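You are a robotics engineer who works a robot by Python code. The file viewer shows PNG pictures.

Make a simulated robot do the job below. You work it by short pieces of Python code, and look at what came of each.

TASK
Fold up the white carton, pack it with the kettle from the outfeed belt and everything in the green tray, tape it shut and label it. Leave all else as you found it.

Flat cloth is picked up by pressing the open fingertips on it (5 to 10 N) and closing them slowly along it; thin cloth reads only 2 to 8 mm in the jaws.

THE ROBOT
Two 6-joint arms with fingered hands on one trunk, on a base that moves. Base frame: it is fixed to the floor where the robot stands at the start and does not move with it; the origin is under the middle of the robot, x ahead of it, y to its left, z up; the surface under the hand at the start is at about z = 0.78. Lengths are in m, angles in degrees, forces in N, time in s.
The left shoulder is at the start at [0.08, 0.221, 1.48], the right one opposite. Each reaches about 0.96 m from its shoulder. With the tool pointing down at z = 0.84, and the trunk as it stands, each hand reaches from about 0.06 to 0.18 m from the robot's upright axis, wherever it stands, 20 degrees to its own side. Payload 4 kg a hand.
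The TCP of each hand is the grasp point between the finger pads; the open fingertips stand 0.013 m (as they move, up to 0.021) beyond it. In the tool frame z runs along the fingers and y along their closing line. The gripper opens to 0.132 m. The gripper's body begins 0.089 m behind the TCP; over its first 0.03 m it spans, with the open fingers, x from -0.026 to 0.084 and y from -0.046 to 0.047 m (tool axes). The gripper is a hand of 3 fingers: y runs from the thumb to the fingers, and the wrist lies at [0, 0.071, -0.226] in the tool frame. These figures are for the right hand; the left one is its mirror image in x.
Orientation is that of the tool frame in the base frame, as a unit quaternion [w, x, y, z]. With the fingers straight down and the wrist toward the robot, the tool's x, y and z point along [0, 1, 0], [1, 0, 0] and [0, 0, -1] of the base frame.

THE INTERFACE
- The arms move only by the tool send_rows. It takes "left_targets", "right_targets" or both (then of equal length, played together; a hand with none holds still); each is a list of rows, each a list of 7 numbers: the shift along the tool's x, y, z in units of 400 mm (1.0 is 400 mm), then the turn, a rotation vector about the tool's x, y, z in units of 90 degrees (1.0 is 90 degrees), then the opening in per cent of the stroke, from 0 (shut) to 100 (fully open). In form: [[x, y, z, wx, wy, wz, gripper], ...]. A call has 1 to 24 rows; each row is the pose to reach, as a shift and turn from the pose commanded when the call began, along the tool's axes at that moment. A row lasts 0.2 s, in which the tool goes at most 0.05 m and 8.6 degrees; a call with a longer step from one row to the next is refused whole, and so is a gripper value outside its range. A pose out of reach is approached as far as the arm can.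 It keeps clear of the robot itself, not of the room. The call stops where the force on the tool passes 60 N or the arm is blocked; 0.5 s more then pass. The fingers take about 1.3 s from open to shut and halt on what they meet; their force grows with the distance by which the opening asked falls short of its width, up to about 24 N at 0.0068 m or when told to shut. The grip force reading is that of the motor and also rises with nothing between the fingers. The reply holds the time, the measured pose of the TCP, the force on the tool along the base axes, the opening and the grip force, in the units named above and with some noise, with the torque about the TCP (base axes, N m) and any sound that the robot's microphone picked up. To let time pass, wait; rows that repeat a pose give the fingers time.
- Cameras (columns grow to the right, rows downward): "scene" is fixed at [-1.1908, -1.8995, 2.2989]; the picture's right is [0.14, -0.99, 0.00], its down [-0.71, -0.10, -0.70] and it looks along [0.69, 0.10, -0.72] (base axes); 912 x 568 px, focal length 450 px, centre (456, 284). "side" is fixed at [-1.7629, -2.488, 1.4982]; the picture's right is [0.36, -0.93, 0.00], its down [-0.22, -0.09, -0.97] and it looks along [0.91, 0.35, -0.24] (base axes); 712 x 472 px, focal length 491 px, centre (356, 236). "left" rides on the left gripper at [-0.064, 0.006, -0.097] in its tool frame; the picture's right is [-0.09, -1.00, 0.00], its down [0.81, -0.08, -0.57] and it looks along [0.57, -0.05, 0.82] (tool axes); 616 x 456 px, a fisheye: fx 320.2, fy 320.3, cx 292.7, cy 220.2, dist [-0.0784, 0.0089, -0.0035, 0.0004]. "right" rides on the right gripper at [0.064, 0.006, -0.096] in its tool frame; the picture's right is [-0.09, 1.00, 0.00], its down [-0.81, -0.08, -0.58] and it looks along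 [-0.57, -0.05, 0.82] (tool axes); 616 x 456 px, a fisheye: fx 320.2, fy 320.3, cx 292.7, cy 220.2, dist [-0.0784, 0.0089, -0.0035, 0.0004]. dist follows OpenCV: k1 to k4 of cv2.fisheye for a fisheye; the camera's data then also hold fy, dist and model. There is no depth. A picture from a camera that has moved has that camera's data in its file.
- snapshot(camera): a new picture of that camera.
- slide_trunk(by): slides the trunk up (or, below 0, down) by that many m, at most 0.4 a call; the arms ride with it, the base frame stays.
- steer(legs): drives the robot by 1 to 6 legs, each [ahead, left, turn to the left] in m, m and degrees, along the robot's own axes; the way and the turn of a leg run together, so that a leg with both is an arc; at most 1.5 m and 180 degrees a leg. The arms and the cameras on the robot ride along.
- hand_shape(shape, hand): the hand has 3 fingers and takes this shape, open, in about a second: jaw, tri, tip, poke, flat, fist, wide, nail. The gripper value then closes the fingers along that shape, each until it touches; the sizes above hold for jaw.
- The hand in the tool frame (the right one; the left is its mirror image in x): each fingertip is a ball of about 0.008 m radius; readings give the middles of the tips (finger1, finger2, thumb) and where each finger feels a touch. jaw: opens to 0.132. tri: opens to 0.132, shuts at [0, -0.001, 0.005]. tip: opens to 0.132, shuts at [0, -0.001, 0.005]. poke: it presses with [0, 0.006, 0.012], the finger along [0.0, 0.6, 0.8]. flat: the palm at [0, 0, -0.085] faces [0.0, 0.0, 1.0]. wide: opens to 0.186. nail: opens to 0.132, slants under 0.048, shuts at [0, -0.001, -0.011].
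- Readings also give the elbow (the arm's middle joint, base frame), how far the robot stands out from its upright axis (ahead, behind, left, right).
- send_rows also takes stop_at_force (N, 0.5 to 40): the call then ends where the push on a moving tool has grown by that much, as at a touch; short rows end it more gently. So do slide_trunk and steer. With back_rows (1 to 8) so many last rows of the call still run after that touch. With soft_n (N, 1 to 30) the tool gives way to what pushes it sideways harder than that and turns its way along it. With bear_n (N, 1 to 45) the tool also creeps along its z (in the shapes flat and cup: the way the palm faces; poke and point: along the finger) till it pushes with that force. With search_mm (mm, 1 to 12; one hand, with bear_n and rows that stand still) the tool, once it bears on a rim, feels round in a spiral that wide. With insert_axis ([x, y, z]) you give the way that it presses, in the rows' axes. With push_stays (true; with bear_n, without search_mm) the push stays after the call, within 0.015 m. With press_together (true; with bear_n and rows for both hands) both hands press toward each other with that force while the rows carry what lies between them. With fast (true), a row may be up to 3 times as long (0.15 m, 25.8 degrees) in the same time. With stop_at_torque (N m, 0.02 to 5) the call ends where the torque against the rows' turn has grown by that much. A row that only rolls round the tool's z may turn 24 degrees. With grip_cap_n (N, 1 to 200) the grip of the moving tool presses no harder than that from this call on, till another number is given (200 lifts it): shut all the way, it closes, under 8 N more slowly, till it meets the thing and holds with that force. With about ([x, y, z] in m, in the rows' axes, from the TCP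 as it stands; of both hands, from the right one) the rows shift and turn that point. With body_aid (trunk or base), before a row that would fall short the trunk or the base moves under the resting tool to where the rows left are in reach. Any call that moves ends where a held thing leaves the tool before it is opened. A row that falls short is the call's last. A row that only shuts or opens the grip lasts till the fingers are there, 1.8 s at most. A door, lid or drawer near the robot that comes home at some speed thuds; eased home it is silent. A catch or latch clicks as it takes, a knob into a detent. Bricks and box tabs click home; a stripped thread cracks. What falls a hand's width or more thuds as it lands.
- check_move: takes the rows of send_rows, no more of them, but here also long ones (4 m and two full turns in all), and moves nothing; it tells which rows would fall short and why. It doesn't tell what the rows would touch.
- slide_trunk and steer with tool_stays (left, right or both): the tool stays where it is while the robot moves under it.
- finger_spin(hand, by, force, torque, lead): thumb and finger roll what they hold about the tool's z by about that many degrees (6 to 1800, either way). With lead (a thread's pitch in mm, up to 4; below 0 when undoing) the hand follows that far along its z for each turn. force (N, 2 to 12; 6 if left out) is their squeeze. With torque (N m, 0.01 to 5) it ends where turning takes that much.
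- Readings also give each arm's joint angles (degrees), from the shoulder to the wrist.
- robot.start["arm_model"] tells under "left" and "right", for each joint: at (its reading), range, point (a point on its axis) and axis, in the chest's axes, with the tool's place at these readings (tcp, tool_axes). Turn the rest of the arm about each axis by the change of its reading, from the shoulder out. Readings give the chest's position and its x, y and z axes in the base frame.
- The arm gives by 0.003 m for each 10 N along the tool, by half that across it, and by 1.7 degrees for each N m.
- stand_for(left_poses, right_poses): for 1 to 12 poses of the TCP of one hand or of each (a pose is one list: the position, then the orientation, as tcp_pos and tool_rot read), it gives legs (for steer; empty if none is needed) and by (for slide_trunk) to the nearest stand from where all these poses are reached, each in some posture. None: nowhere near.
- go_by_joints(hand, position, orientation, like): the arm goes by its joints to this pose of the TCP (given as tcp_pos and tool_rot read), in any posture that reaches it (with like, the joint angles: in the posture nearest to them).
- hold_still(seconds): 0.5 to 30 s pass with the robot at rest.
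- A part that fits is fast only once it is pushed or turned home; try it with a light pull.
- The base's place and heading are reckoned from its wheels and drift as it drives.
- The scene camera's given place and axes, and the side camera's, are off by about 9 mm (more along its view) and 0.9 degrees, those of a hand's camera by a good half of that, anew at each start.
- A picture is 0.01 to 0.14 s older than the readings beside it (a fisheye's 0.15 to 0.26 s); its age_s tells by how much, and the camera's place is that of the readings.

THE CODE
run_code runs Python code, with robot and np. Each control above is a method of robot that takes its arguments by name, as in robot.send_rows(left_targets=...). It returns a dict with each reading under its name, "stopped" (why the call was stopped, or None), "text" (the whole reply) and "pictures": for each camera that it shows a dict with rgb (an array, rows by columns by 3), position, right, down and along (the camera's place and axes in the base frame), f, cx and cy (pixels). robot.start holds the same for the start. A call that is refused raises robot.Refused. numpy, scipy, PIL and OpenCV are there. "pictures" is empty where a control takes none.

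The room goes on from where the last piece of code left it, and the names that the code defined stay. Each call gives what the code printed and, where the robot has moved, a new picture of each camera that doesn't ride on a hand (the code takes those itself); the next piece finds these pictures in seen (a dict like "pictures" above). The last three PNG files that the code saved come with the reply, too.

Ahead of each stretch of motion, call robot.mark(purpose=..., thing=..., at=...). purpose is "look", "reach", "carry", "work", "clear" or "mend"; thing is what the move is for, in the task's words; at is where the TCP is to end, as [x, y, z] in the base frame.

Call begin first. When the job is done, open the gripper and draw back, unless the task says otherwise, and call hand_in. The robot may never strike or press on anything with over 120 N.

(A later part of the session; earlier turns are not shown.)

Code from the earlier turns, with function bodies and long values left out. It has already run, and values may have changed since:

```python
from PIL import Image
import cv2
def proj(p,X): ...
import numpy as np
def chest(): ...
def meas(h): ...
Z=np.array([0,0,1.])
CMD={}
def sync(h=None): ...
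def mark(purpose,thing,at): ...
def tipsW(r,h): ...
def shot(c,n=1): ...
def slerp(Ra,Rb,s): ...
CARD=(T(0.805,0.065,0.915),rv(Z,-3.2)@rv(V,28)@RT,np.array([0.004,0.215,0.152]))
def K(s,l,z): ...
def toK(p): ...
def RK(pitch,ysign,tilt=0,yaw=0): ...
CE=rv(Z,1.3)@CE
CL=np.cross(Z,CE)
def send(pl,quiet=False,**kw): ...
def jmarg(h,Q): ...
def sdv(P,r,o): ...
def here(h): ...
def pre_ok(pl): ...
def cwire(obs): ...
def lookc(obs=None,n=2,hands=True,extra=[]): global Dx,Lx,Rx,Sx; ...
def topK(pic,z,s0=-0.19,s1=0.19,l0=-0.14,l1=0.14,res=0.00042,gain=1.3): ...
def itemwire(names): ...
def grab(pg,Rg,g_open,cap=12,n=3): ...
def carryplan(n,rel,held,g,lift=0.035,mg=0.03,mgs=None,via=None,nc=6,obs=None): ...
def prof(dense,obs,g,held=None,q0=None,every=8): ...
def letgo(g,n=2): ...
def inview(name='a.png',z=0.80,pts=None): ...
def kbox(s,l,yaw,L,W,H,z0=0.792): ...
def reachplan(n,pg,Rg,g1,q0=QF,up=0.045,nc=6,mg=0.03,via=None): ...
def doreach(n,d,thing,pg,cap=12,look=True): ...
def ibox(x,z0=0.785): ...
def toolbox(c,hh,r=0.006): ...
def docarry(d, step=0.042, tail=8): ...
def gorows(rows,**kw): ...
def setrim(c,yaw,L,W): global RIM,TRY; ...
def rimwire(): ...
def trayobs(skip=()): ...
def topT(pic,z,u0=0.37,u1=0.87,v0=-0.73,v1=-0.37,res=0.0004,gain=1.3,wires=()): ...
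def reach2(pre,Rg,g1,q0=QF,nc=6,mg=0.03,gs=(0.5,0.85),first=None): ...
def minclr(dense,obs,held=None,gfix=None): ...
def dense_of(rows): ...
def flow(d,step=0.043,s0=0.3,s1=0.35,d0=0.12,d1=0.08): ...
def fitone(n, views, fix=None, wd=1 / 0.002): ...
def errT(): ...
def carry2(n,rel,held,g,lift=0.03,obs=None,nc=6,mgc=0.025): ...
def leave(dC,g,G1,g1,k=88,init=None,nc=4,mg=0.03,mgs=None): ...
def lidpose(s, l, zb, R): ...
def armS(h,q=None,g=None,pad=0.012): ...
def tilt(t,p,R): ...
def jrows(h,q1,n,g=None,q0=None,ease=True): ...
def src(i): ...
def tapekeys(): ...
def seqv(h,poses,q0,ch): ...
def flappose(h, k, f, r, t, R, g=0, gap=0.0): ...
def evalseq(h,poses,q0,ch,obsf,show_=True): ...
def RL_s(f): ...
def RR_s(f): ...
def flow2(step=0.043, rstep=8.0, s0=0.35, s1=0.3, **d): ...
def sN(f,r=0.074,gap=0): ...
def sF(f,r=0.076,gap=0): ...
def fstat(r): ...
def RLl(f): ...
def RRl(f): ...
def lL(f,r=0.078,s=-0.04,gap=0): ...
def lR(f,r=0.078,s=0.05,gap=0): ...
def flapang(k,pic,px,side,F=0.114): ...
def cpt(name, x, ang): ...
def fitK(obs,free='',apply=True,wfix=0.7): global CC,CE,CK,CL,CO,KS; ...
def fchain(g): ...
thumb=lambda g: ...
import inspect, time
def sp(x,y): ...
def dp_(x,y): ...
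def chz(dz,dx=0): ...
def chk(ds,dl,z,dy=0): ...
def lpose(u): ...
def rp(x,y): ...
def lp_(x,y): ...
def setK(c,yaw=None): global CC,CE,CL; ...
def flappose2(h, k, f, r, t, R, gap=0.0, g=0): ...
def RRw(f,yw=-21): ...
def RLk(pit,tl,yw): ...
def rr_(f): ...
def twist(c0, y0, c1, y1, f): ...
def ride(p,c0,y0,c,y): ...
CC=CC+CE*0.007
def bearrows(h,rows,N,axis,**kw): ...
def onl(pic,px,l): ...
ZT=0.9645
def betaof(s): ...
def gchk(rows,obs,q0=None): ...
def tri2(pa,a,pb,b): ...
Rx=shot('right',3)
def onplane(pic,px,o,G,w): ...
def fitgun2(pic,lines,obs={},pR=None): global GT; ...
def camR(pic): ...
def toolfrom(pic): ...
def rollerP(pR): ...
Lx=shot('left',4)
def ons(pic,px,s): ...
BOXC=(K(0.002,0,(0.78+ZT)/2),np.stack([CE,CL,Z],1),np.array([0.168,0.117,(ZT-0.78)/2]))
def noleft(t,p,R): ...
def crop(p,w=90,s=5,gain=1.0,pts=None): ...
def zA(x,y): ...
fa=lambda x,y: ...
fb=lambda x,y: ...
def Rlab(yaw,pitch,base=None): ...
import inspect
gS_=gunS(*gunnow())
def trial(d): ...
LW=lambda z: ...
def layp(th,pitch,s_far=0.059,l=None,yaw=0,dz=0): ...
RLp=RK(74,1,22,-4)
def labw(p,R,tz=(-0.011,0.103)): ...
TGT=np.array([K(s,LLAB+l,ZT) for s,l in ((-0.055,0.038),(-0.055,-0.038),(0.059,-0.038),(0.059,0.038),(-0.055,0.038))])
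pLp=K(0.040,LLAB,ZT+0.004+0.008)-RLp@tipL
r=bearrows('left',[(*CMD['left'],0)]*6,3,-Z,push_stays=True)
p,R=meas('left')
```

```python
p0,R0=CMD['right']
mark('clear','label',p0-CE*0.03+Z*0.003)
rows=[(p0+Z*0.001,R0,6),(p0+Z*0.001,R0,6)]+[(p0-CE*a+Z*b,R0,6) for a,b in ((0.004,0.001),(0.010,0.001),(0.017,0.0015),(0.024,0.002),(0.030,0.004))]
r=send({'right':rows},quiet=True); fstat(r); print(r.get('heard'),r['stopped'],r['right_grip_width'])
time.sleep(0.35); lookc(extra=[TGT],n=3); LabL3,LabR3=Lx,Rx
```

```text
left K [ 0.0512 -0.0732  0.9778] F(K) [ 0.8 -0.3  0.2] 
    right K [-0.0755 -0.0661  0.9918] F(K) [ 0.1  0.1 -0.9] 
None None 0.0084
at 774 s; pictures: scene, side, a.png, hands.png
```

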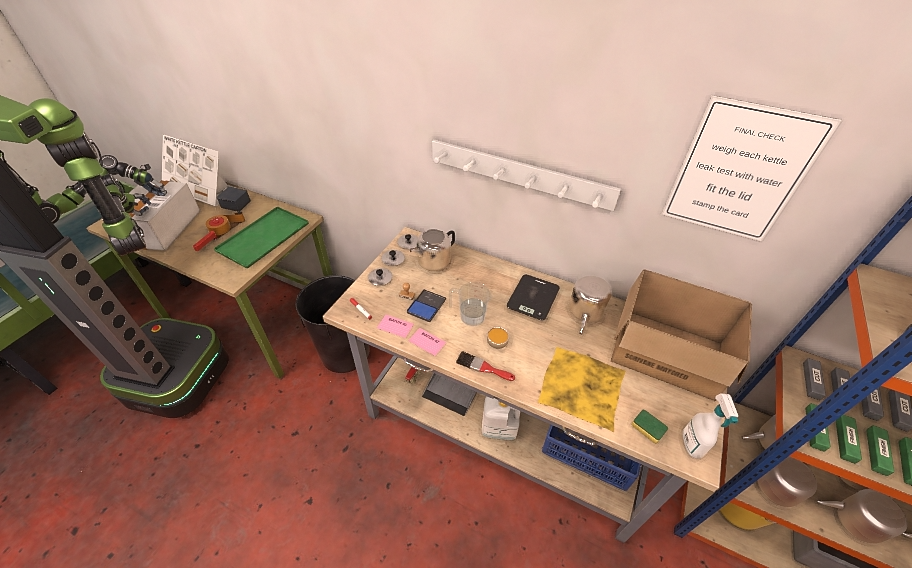

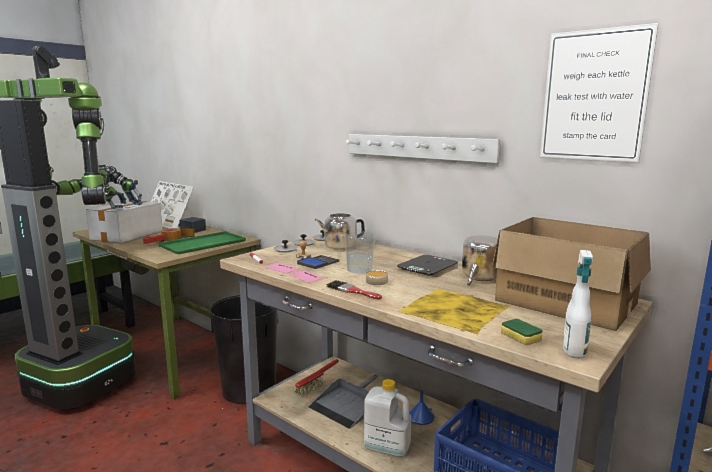

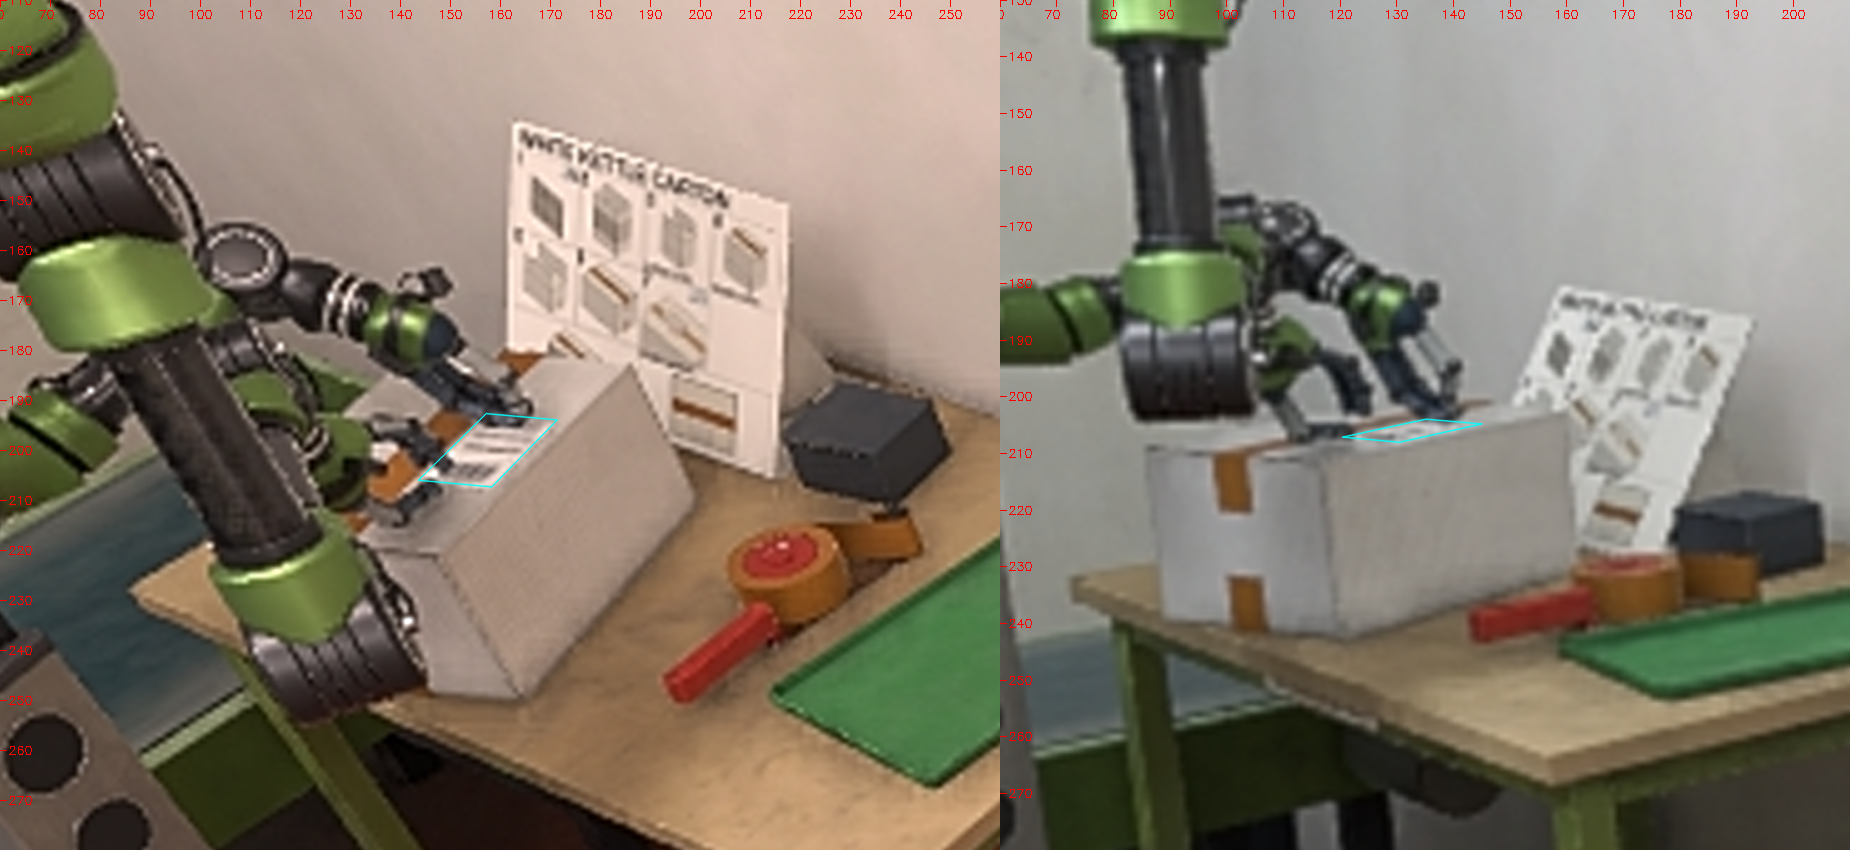

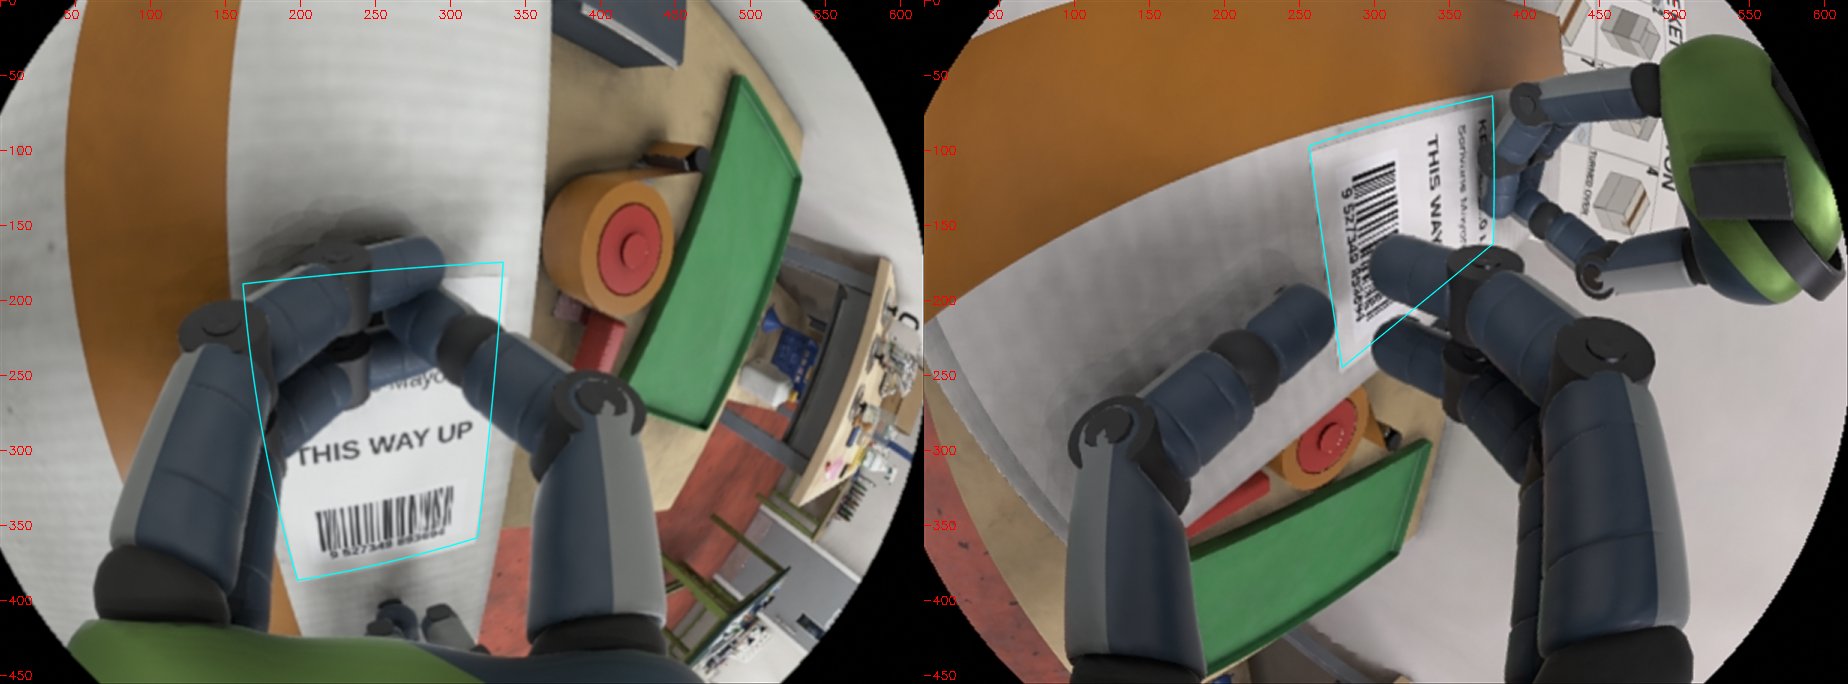

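```python
sync('left'); mark('work','label',CMD['left'][0])
r=bearrows('left',[(*CMD['left'],0)]*6,10,-Z,push_stays=True); fstat(r); print(r.get('heard'),r.get('left_mean force'))
ch=chest(); AR=here('right'); AL=here('left'); LA=armS('left')
endR=K(-0.04,-0.27,1.09); RendR=Rlab(4,42,CE)
dR_=[((1-t)**3*AR[0]+3*(1-t)**2*t*(AR[0]+Z*0.06-CE*0.008)+3*(1-t)*t*t*(endR+CL*0.09-CE*0.03)+t**3*endR,slerp(AR[1],RendR,t),6+(100-6)*np.clip((t-0.45)/0.55,0,1)) for t in np.linspace(0,1,41)]
QR,SR,rR=evalseq('right',dR_[::5],AR[2],ch,lambda i:dict(box=BOXC,L=LA,gun=gS_,card=CARD))
QL,SL,rL=evalseq('left',[(AL[0]-CE*a,AL[1],0) for a in (0,0.04,0.078)],AL[2],ch,lambda i:dict(R=(SR[-1],rR),card=CARD))
```

```text
left K [ 0.0512 -0.0734  0.9773] F(K) [ 0.6 -0.6  8.9] 
    right K [-0.0762 -0.0651  0.9925] F(K) [0.6 0.1 0.5] 
None [0.0, 0.35, 7.88]
   [-0.075 -0.067  0.992] [ -47.  -21.  129.   -7. -101.   40.] e0.000 jm13 el0.115 {'box': (0.005, 4)}
   [-0.077 -0.073  1.014] [ -46.  -20.  133.   -6. -105.   38.] e0.000 jm9 el0.113 {}
   [-0.077 -0.086  1.033] [ -43.  -21.  137.   -6. -108.   34.] e0.000 jm6 el0.111 {}
   [-0.075 -0.108  1.049] [ -37.  -21.  140.   -5. -111.   29.] e0.000 jm2 el0.107 {}
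   [-0.072 -0.135  1.064] [ -30.  -22.  143.   -4. -113.   21.] e0.000 jm0 el0.098 {}
   [-0.066 -0.166  1.075] [ -21.  -22.  145.   -2. -115.   12.] e0.000 jm-2 el0.083 {}
   [-0.059 -0.2    1.083] [ -11.  -21.  146.   -0. -117.    2.] e0.000 jm-3 el0.063 {}
   [-0.05  -0.235  1.088] [  -1.  -18.  146.    1. -119.   -7.] e0.000 jm-4 el0.046 {}
   [-0.04 -0.27  1.09] [   8.  -15.  144.    3. -121.  -16.] e0.000 jm-6 el0.037 {}
   [ 0.051 -0.073  0.977] [-16.  -2. 105.  55. -70. 101.] e0.000 jm37 el0.071 {}
   [ 0.011 -0.073  0.977] [-19.  -7. 111.  54. -68. 103.] e0.000 jm31 el0.048 {}
   [-0.027 -0.073  0.977] [-22. -13. 116.  53. -65. 104.] e0.000 jm26 el0.061 {}
at 776 s; pictures: scene, side
```

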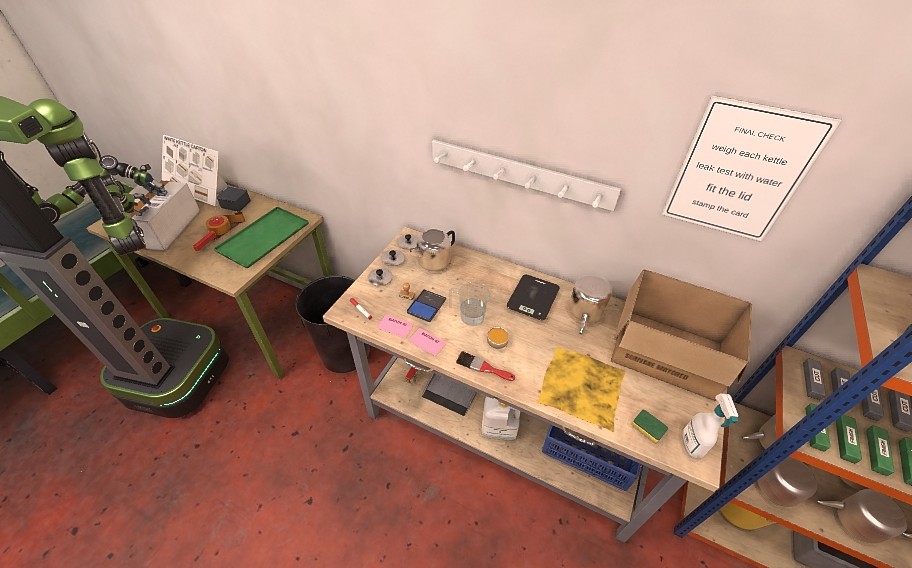

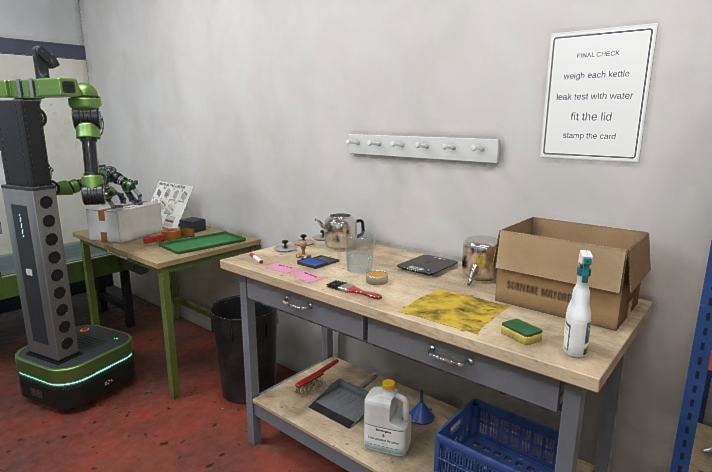

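```python
endR=K(-0.035,-0.27,1.06); RendR=Rlab(4,26,CE)
dR_=[((1-t)**3*AR[0]+3*(1-t)**2*t*(AR[0]+Z*0.055-CE*0.003)+3*(1-t)*t*t*(endR+CL*0.09-CE*0.025)+t**3*endR,slerp(AR[1],RendR,t),6+(100-6)*np.clip((t-0.55)/0.45,0,1)) for t in np.linspace(0,1,41)]
QR,SR,rR=evalseq('right',dR_[::4],AR[2],ch,lambda i:dict(box=BOXC,L=LA,gun=gS_,card=CARD))
rows=flow(dR_,step=0.04,s0=0.35,s1=0.35); okk=pre_ok({'right':rows}) and jmarg('right',QR).min()>2 and sdv(SR[1:],rR,BOXC).min()>0.012
print(len(rows),okk)
if okk:
    mark('clear','label',endR)
    r=send({'right':rows},quiet=True,grip_cap_n=200); fstat(r)
    if not r['bad']:
        sync('left'); p0,R0=CMD['left']; zt0=0.9775
        for ds in (0.040,0.078):
            pa=CMD['left'][0]; pb=p0-CE*ds; pb[2]=zt0
            mark('work','label',pb)
            hop=[(pa+Z*0.008,R0,0),(pa+(pb-pa)*0.3+Z*0.013,R0,0),(pa+(pb-pa)*0.8+Z*0.012,R0,0),(pb+Z*0.006,R0,0),(pb+Z*0.003,R0,0)]
            r=send({'left':hop},quiet=True)
            if r['bad']: break
            r=bearrows('left',[(*CMD['left'],0)]*7,10,-Z); fstat(r); print(r.get('heard'),r.get('left_mean force'))
            if r['bad']: break
    time.sleep(0.3); lookc(extra=[TGT],n=3)
```

```text
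[-0.075 -0.067  0.992] [ -47.  -21.  129.   -7. -101.   40.] e0.000 jm13 el0.115 {'box': (0.005, 4)}
   [-0.075 -0.071  1.007] [ -47.  -21.  132.   -7. -102.   39.] e0.000 jm11 el0.118 {'box': (0.019, 4)}
   [-0.074 -0.08   1.02 ] [ -45.  -22.  134.   -8. -102.   37.] e0.000 jm8 el0.121 {}
   [-0.072 -0.094  1.031] [ -42.  -24.  137.   -8. -101.   34.] e0.000 jm6 el0.125 {}
   [-0.069 -0.113  1.04 ] [-38. -26. 139.  -8. -99.  29.] e0.000 jm4 el0.126 {}
   [-0.065 -0.135  1.047] [-32. -28. 141.  -7. -97.  23.] e0.000 jm2 el0.122 {}
   [-0.061 -0.16   1.052] [-25. -30. 142.  -5. -94.  16.] e0.000 jm1 el0.110 {}
   [-0.055 -0.187  1.056] [-16. -31. 142.  -2. -92.   7.] e0.000 jm0 el0.089 {}
   [-0.049 -0.214  1.058] [ -6. -31. 142.   1. -90.  -2.] e0.000 jm0 el0.062 {}
   [-0.042 -0.242  1.06 ] [  4. -31. 141.   5. -89. -12.] e0.000 jm1 el0.035 {}
   [-0.035 -0.27   1.06 ] [ 12. -29. 140.   9. -89. -20.] e0.000 jm3 el0.014 {}
8 False
at 776 s; pictures: scene, side
```

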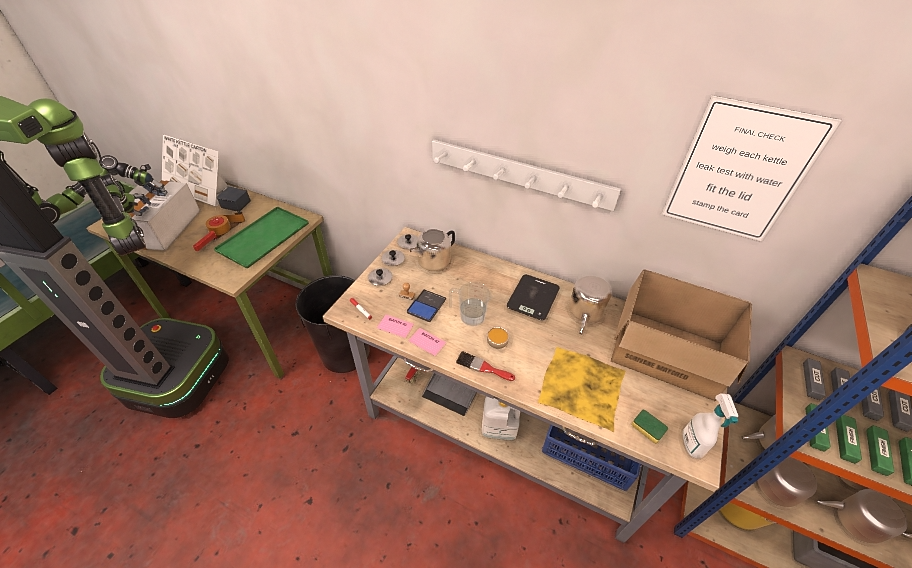

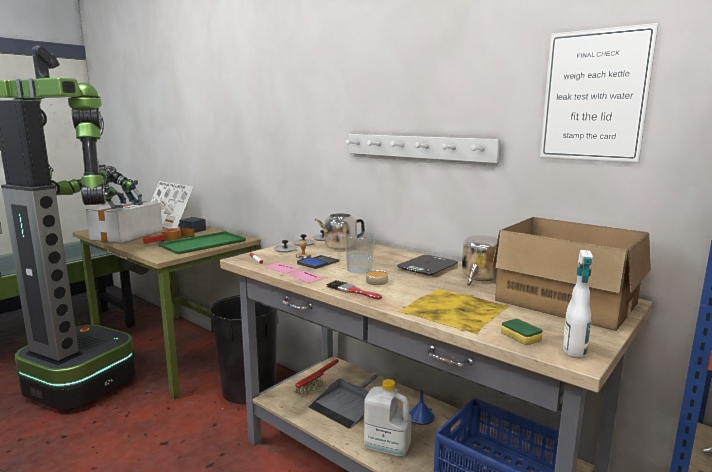

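```python
endR=K(0.0,-0.27,1.055); RendR=Rlab(4,30,CE)
dR_=[((1-t)**3*AR[0]+3*(1-t)**2*t*(AR[0]+Z*0.05)+3*(1-t)*t*t*(endR+CL*0.09-CE*0.04)+t**3*endR,slerp(AR[1],RendR,t),6+(100-6)*np.clip((t-0.55)/0.45,0,1)) for t in np.linspace(0,1,41)]
QR,SR,rR=evalseq('right',dR_[::4],AR[2],ch,lambda i:dict(box=BOXC,L=LA,gun=gS_,card=CARD))
rows=flow(dR_,step=0.04,s0=0.35,s1=0.35); okk=pre_ok({'right':rows}) and jmarg('right',QR).min()>1 and sdv(SR[1:],rR,BOXC).min()>0.012 and sdv(SR,rR,LA).min()>0.015
print(len(rows),okk)
if okk:
    mark('clear','label',endR)
    r=send({'right':rows},quiet=True,grip_cap_n=200); fstat(r)
    if not r['bad']:
        sync('left'); p0,R0=CMD['left']; zt0=0.9775
        for ds in (0.040,0.078):
            pa=CMD['left'][0]; pb=p0-CE*ds; pb[2]=zt0
            mark('work','label',pb)
            hop=[(pa+Z*0.008,R0,0),(pa+(pb-pa)*0.3+Z*0.014,R0,0),(pa+(pb-pa)*0.8+Z*0.014,R0,0),(pb+Z*0.008,R0,0),(pb+Z*0.005,R0,0)]
            r=send({'left':hop},quiet=True)
            if r['bad']: break
            r=bearrows('left',[(*CMD['left'],0)]*7,10,-Z); fstat(r); print(r.get('heard'),r.get('left_mean force'))
            if r['bad']: break
    time.sleep(0.3); lookc(extra=[TGT],n=3)
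```

```text
[-0.075 -0.067  0.992] [ -47.  -21.  129.   -7. -101.   40.] e0.000 jm13 el0.115 {'box': (0.005, 4)}
   [-0.074 -0.071  1.006] [ -46.  -21.  131.   -7. -102.   38.] e0.000 jm11 el0.116 {'box': (0.018, 4)}
   [-0.071 -0.08   1.018] [ -44.  -22.  134.   -7. -103.   36.] e0.000 jm9 el0.117 {}
   [-0.066 -0.094  1.028] [ -41.  -23.  136.   -7. -102.   32.] e0.000 jm7 el0.117 {}
   [-0.06  -0.113  1.036] [ -36.  -24.  137.   -7. -101.   27.] e0.000 jm5 el0.114 {}
   [-0.052 -0.135  1.042] [ -30.  -25.  139.   -6. -100.   21.] e0.000 jm4 el0.107 {}
   [-0.044 -0.16   1.047] [-23. -25. 140.  -4. -99.  14.] e0.000 jm3 el0.094 {}
   [-0.034 -0.187  1.051] [-14. -25. 140.  -2. -98.   6.] e0.000 jm3 el0.076 {}
   [-0.023 -0.214  1.053] [ -6. -24. 139.   1. -97.  -2.] e0.000 jm3 el0.058 {}
   [-0.012 -0.242  1.055] [  2. -23. 138.   3. -96. -10.] e0.000 jm5 el0.042 {}
   [-0.    -0.27   1.055] [  9. -20. 136.   6. -96. -16.] e0.000 jm7 el0.031 {}
8 True
    left K [ 0.0526 -0.0741  0.9767] F(K) [-0.9 -1.4  9.5] 
    right K [ 0.0012 -0.2708  1.0543] F(K) [ 0.6 -0.8  0.3] 
    left K [ 0.0108 -0.0744  0.9773] F(K) [-0.3  1.1  9.3] 
    right K [ 0.0005 -0.2688  1.0536] F(K) [-0.5  0.3 -0.4] 
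None [-0.04, 0.91, 8.9]
    left K [-0.0243 -0.0723  0.976 ] F(K) [-0.4 -0.1  8.7] 
    right K [ 0.0005 -0.2688  1.0536] F(K) [-1.1  0.  -0.6] 
None [-0.18, -0.09, 8.47]
at 786 s; pictures: scene, side, a.png, hands.png
```

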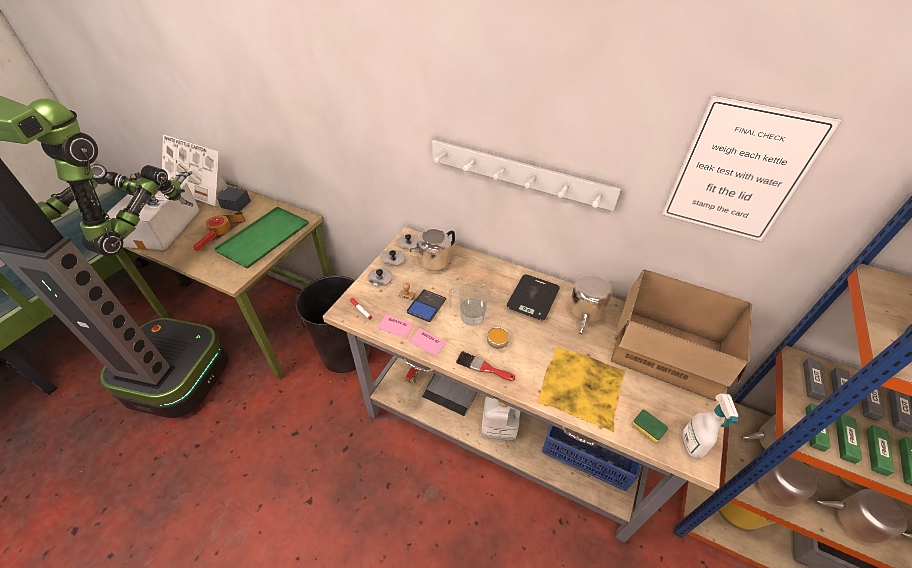

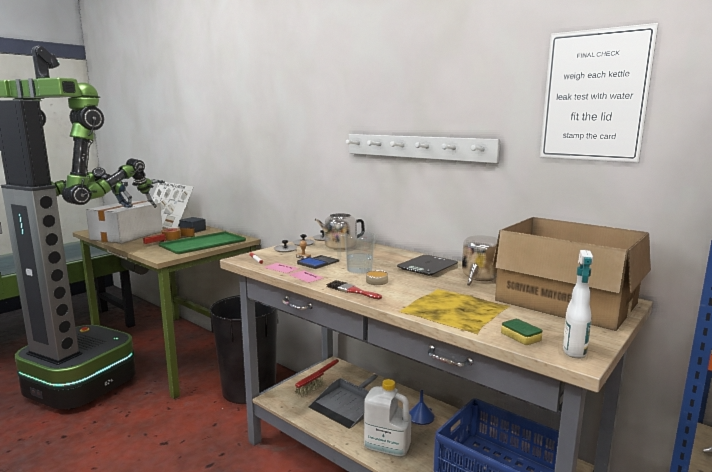

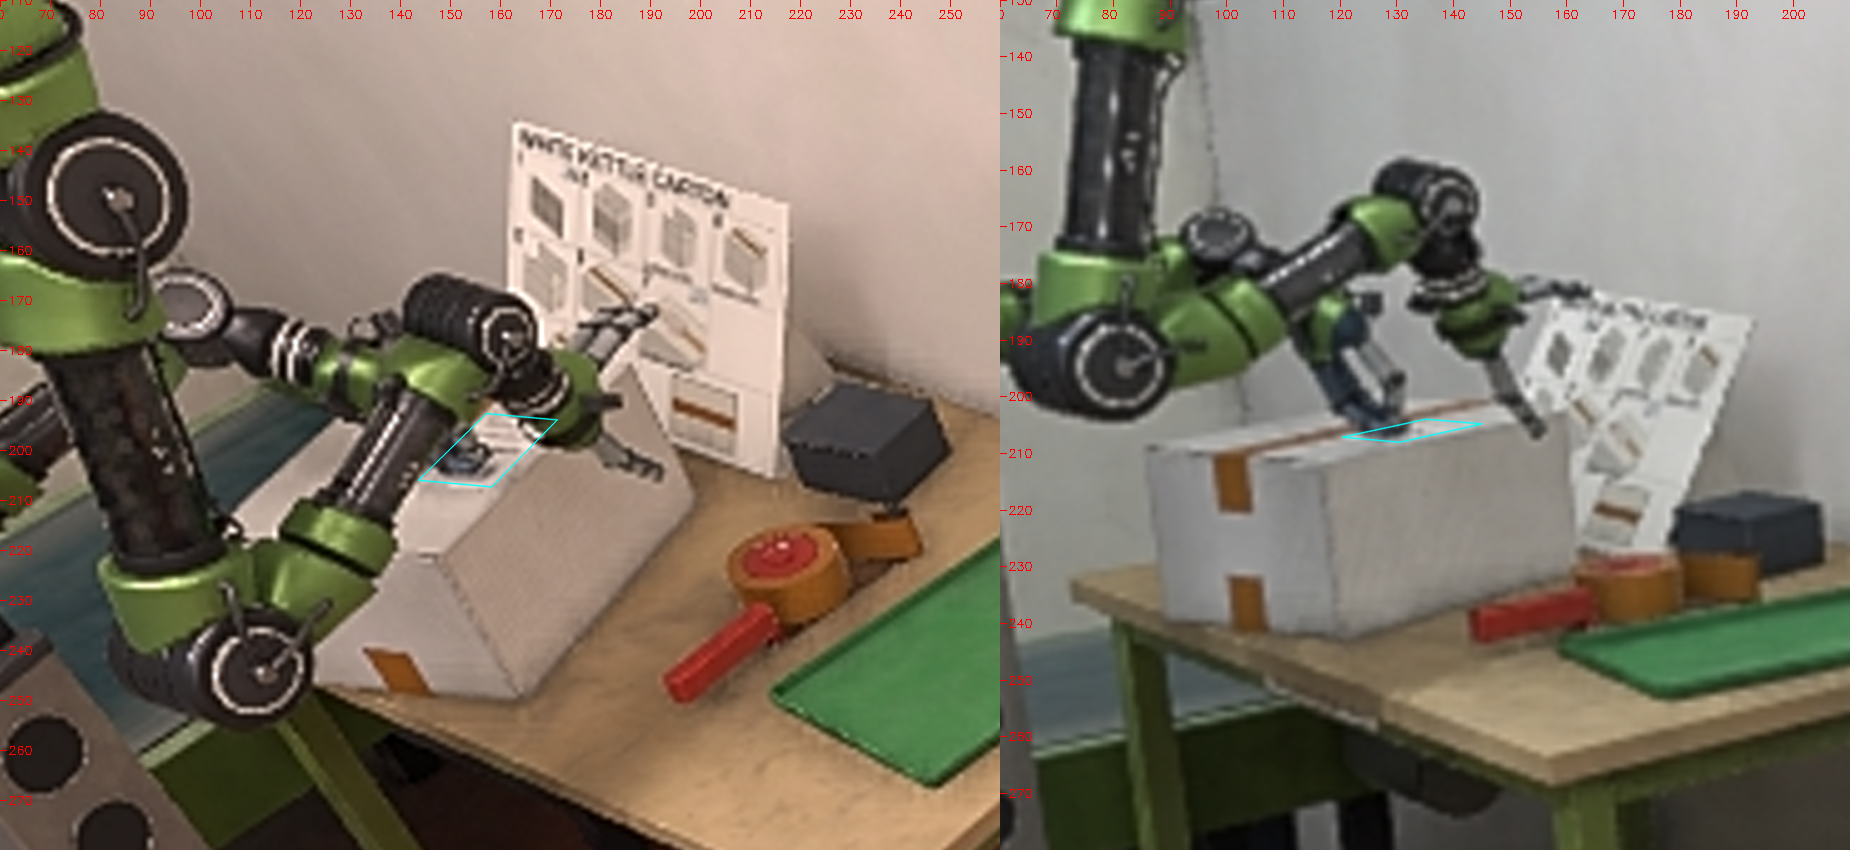

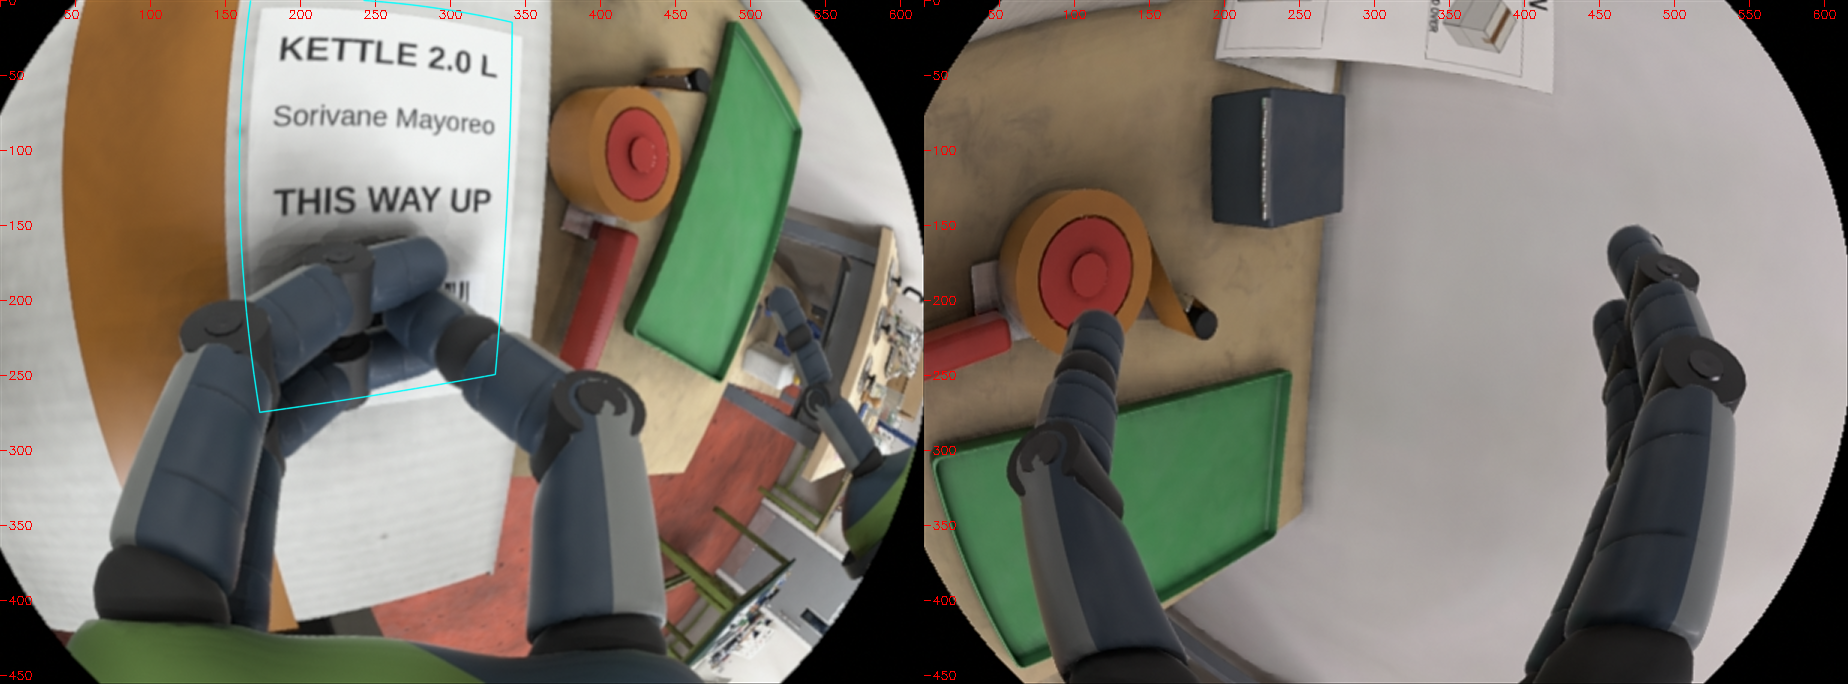

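```python
Lb0=shot('left',4); p0,R0=CMD['left']
mark('work','label',p0+CE*0.02)
r=bearrows('left',[(p0+CE*a,R0,0) for a in (0,0.002,0.006,0.011,0.016,0.02)],5,-Z); fstat(r); print(r.get('heard'),r.get('left_mean force'))
time.sleep(0.35); Lb1=shot('left',4)
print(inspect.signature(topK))
def topv(p,s0=-0.09,s1=0.10,l0=0.04,l1=-0.135,sc=4500):
    ss=np.arange(s1,s0,-1/sc); ll=np.arange(l0,l1,-1/sc); S2,L2=np.meshgrid(ss,ll,indexing='ij')
    X=CC+S2[...,None]*CE+L2[...,None]*CL; X[...,2]=ZT+0.0005; q=proj(p,X.reshape(-1,3)).reshape(*S2.shape,2).astype(np.float32)
    im=cv2.remap(p['rgb'],q[...,0],q[...,1],cv2.INTER_CUBIC)
    for s in np.arange(-0.16,0.161,0.02):
        y=int((s1-s)*sc); cv2.line(im,(0,y),(14,y),(255,0,0),1); cv2.putText(im,'%.2f'%s,(16,y+4),0,0.4,(255,0,0),1)
    return im
Image.fromarray(np.hstack([topv(Lb0),topv(Lb1)])).save('a.png')
```

```text
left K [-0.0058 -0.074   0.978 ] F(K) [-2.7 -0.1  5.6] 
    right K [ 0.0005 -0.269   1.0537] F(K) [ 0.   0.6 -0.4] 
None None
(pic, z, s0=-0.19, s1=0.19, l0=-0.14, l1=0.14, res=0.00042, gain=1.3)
at 787 s; pictures: scene, side, a.png
```

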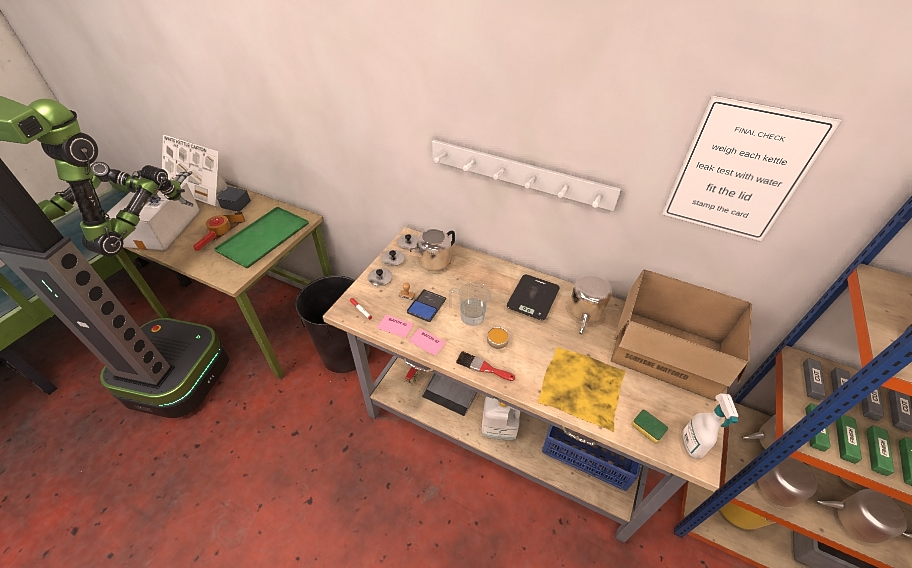

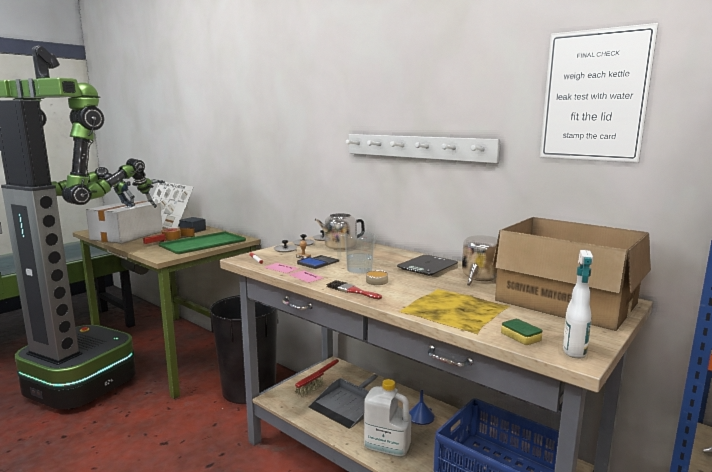

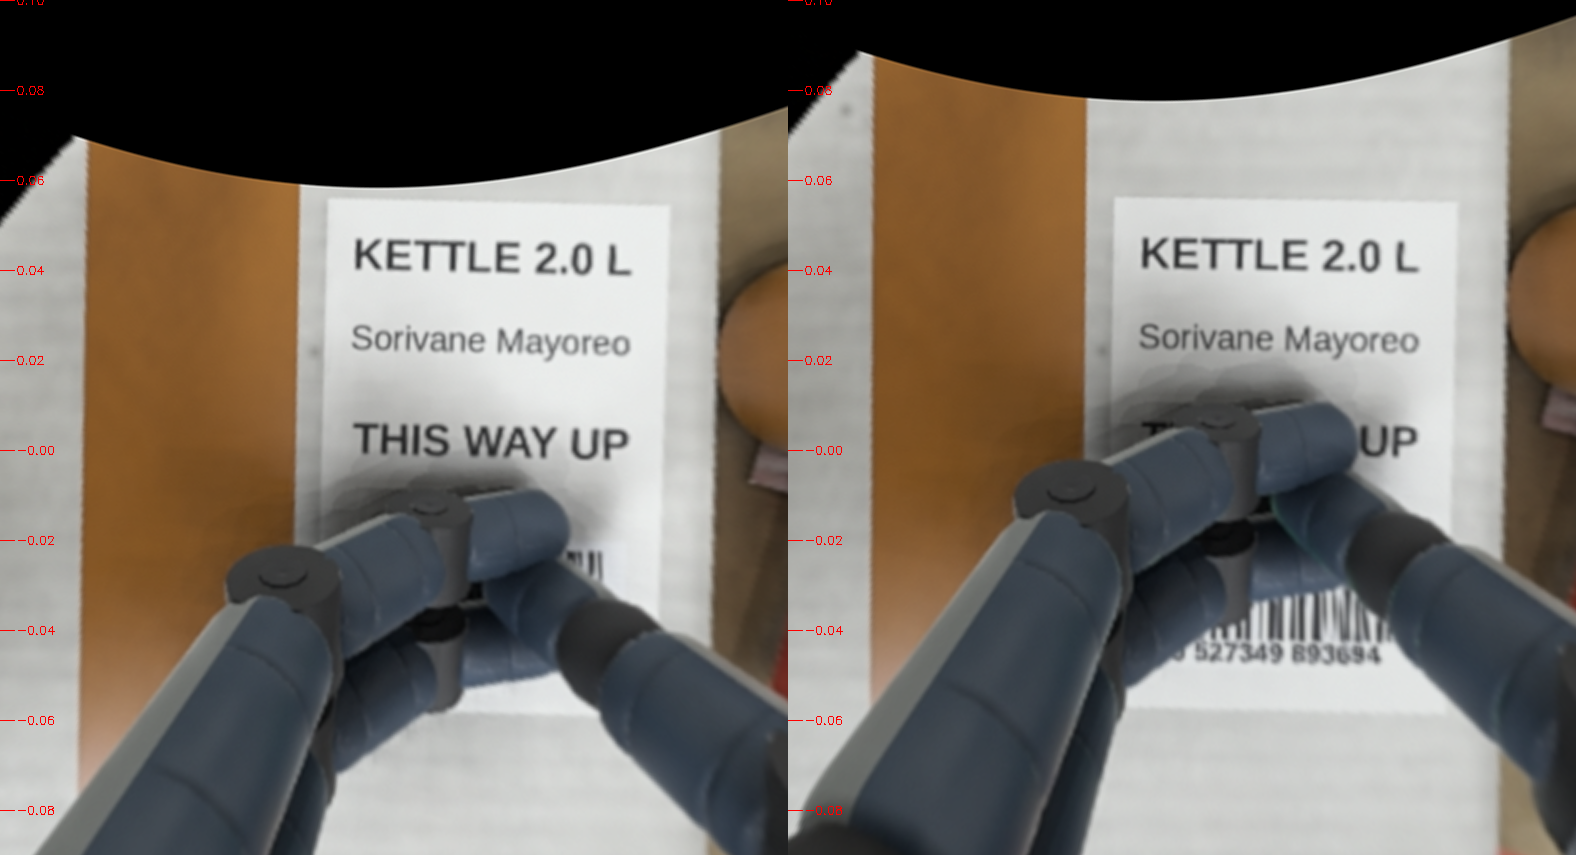

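```python
p0,R0=CMD['left']
mark('work','label',p0+CE*0.052)
r=bearrows('left',[(p0+CE*a,R0,0) for a in (0,0,0.004,0.011,0.019,0.027,0.035,0.043,0.049,0.052)],14,-Z); fstat(r); print(r.get('heard'),r['stopped'])
ch=chest(); AL=here('left'); RA_=armS('right')
endL=K(0.02,0.10,1.12); RendL=RK(70,1,16,-4)
dL_=[((1-t)**3*AL[0]+3*(1-t)**2*t*(AL[0]+Z*0.08)+3*(1-t)*t*t*(endL-CL*0.07-Z*0.01)+t**3*endL,slerp(AL[1],RendL,t),100*np.clip((t-0.3)/0.7,0,1)) for t in np.linspace(0,1,41)]
QL,SL,rL=evalseq('left',dL_[::4],AL[2],ch,lambda i:dict(box=BOXC,R=RA_,card=CARD))
rows=flow(dL_,step=0.04,s0=0.35,s1=0.35); okk=pre_ok({'left':rows}) and jmarg('left',QL).min()>2 and sdv(SL[2:],rL,BOXC).min()>0.015
print(len(rows),okk)
if okk and not r['bad']:
    mark('clear','label',endL)
    r=send({'left':rows})
time.sleep(0.4); lookc(n=4); FinL=Lx
Image.fromarray(topv(FinL,-0.2,0.2,0.15,-0.15,2400)).save('t.png')
```

```text
left K [ 0.0458 -0.0733  0.9764] F(K) [-5.2 -0.6 12.8] 
    right K [-0.0004 -0.2705  1.0543] F(K) [-0.9  0.  -0.6] 
None None
   [ 0.046 -0.073  0.976] [-17.  -2. 106.  55. -69. 101.] e0.000 jm36 el0.067 {'box': (-0.007, 7)}
   [ 0.045 -0.07   1.   ] [-17.  -2. 110.  53. -72. 105.] e0.000 jm32 el0.069 {'box': (0.016, 7)}
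   [ 0.043 -0.062  1.021] [-16.  -2. 114.  52. -75. 107.] e0.000 jm29 el0.069 {}
   [ 0.04  -0.049  1.041] [-14.  -2. 118.  52. -78. 109.] e0.000 jm25 el0.068 {}
   [ 0.037 -0.032  1.059] [-12.  -3. 122.  52. -82. 111.] e0.000 jm21 el0.066 {}
   [ 0.033 -0.013  1.074] [-10.  -3. 125.  52. -85. 111.] e0.000 jm17 el0.064 {}
   [0.029 0.009 1.088] [ -7.  -3. 128.  53. -89. 112.] e0.000 jm14 el0.062 {}
   [0.026 0.032 1.1  ] [ -3.  -4. 131.  55. -93. 111.] e0.000 jm12 el0.061 {}
   [0.023 0.055 1.109] [  1.  -4. 133.  56. -97. 111.] e0.000 jm10 el0.060 {}
   [0.021 0.078 1.116] [   5.   -3.  134.   58. -100.  110.] e0.000 jm8 el0.061 {}
   [0.02 0.1  1.12] [   9.   -3.  135.   60. -103.  109.] e0.000 jm7 el0.063 {}
9 True
t 792.2 stopped: None
  left T [0.4533 0.0857 1.1126] F(T) [0.1 0.4 0.2] tq [-0.03 -0.02  0.01] w 0.1071 gf 0.1 q [   8.   -5.  136.   60. -103.  108.] err [ 0.3  0.2 -7.4] 0.2
   | left joints allow a turn about the tool's z of: [20.0, -70.0]
   | stops so far: 2, the hardest at 64 N
at 792 s; pictures: scene, side, a.png, hands.png, t.png
```

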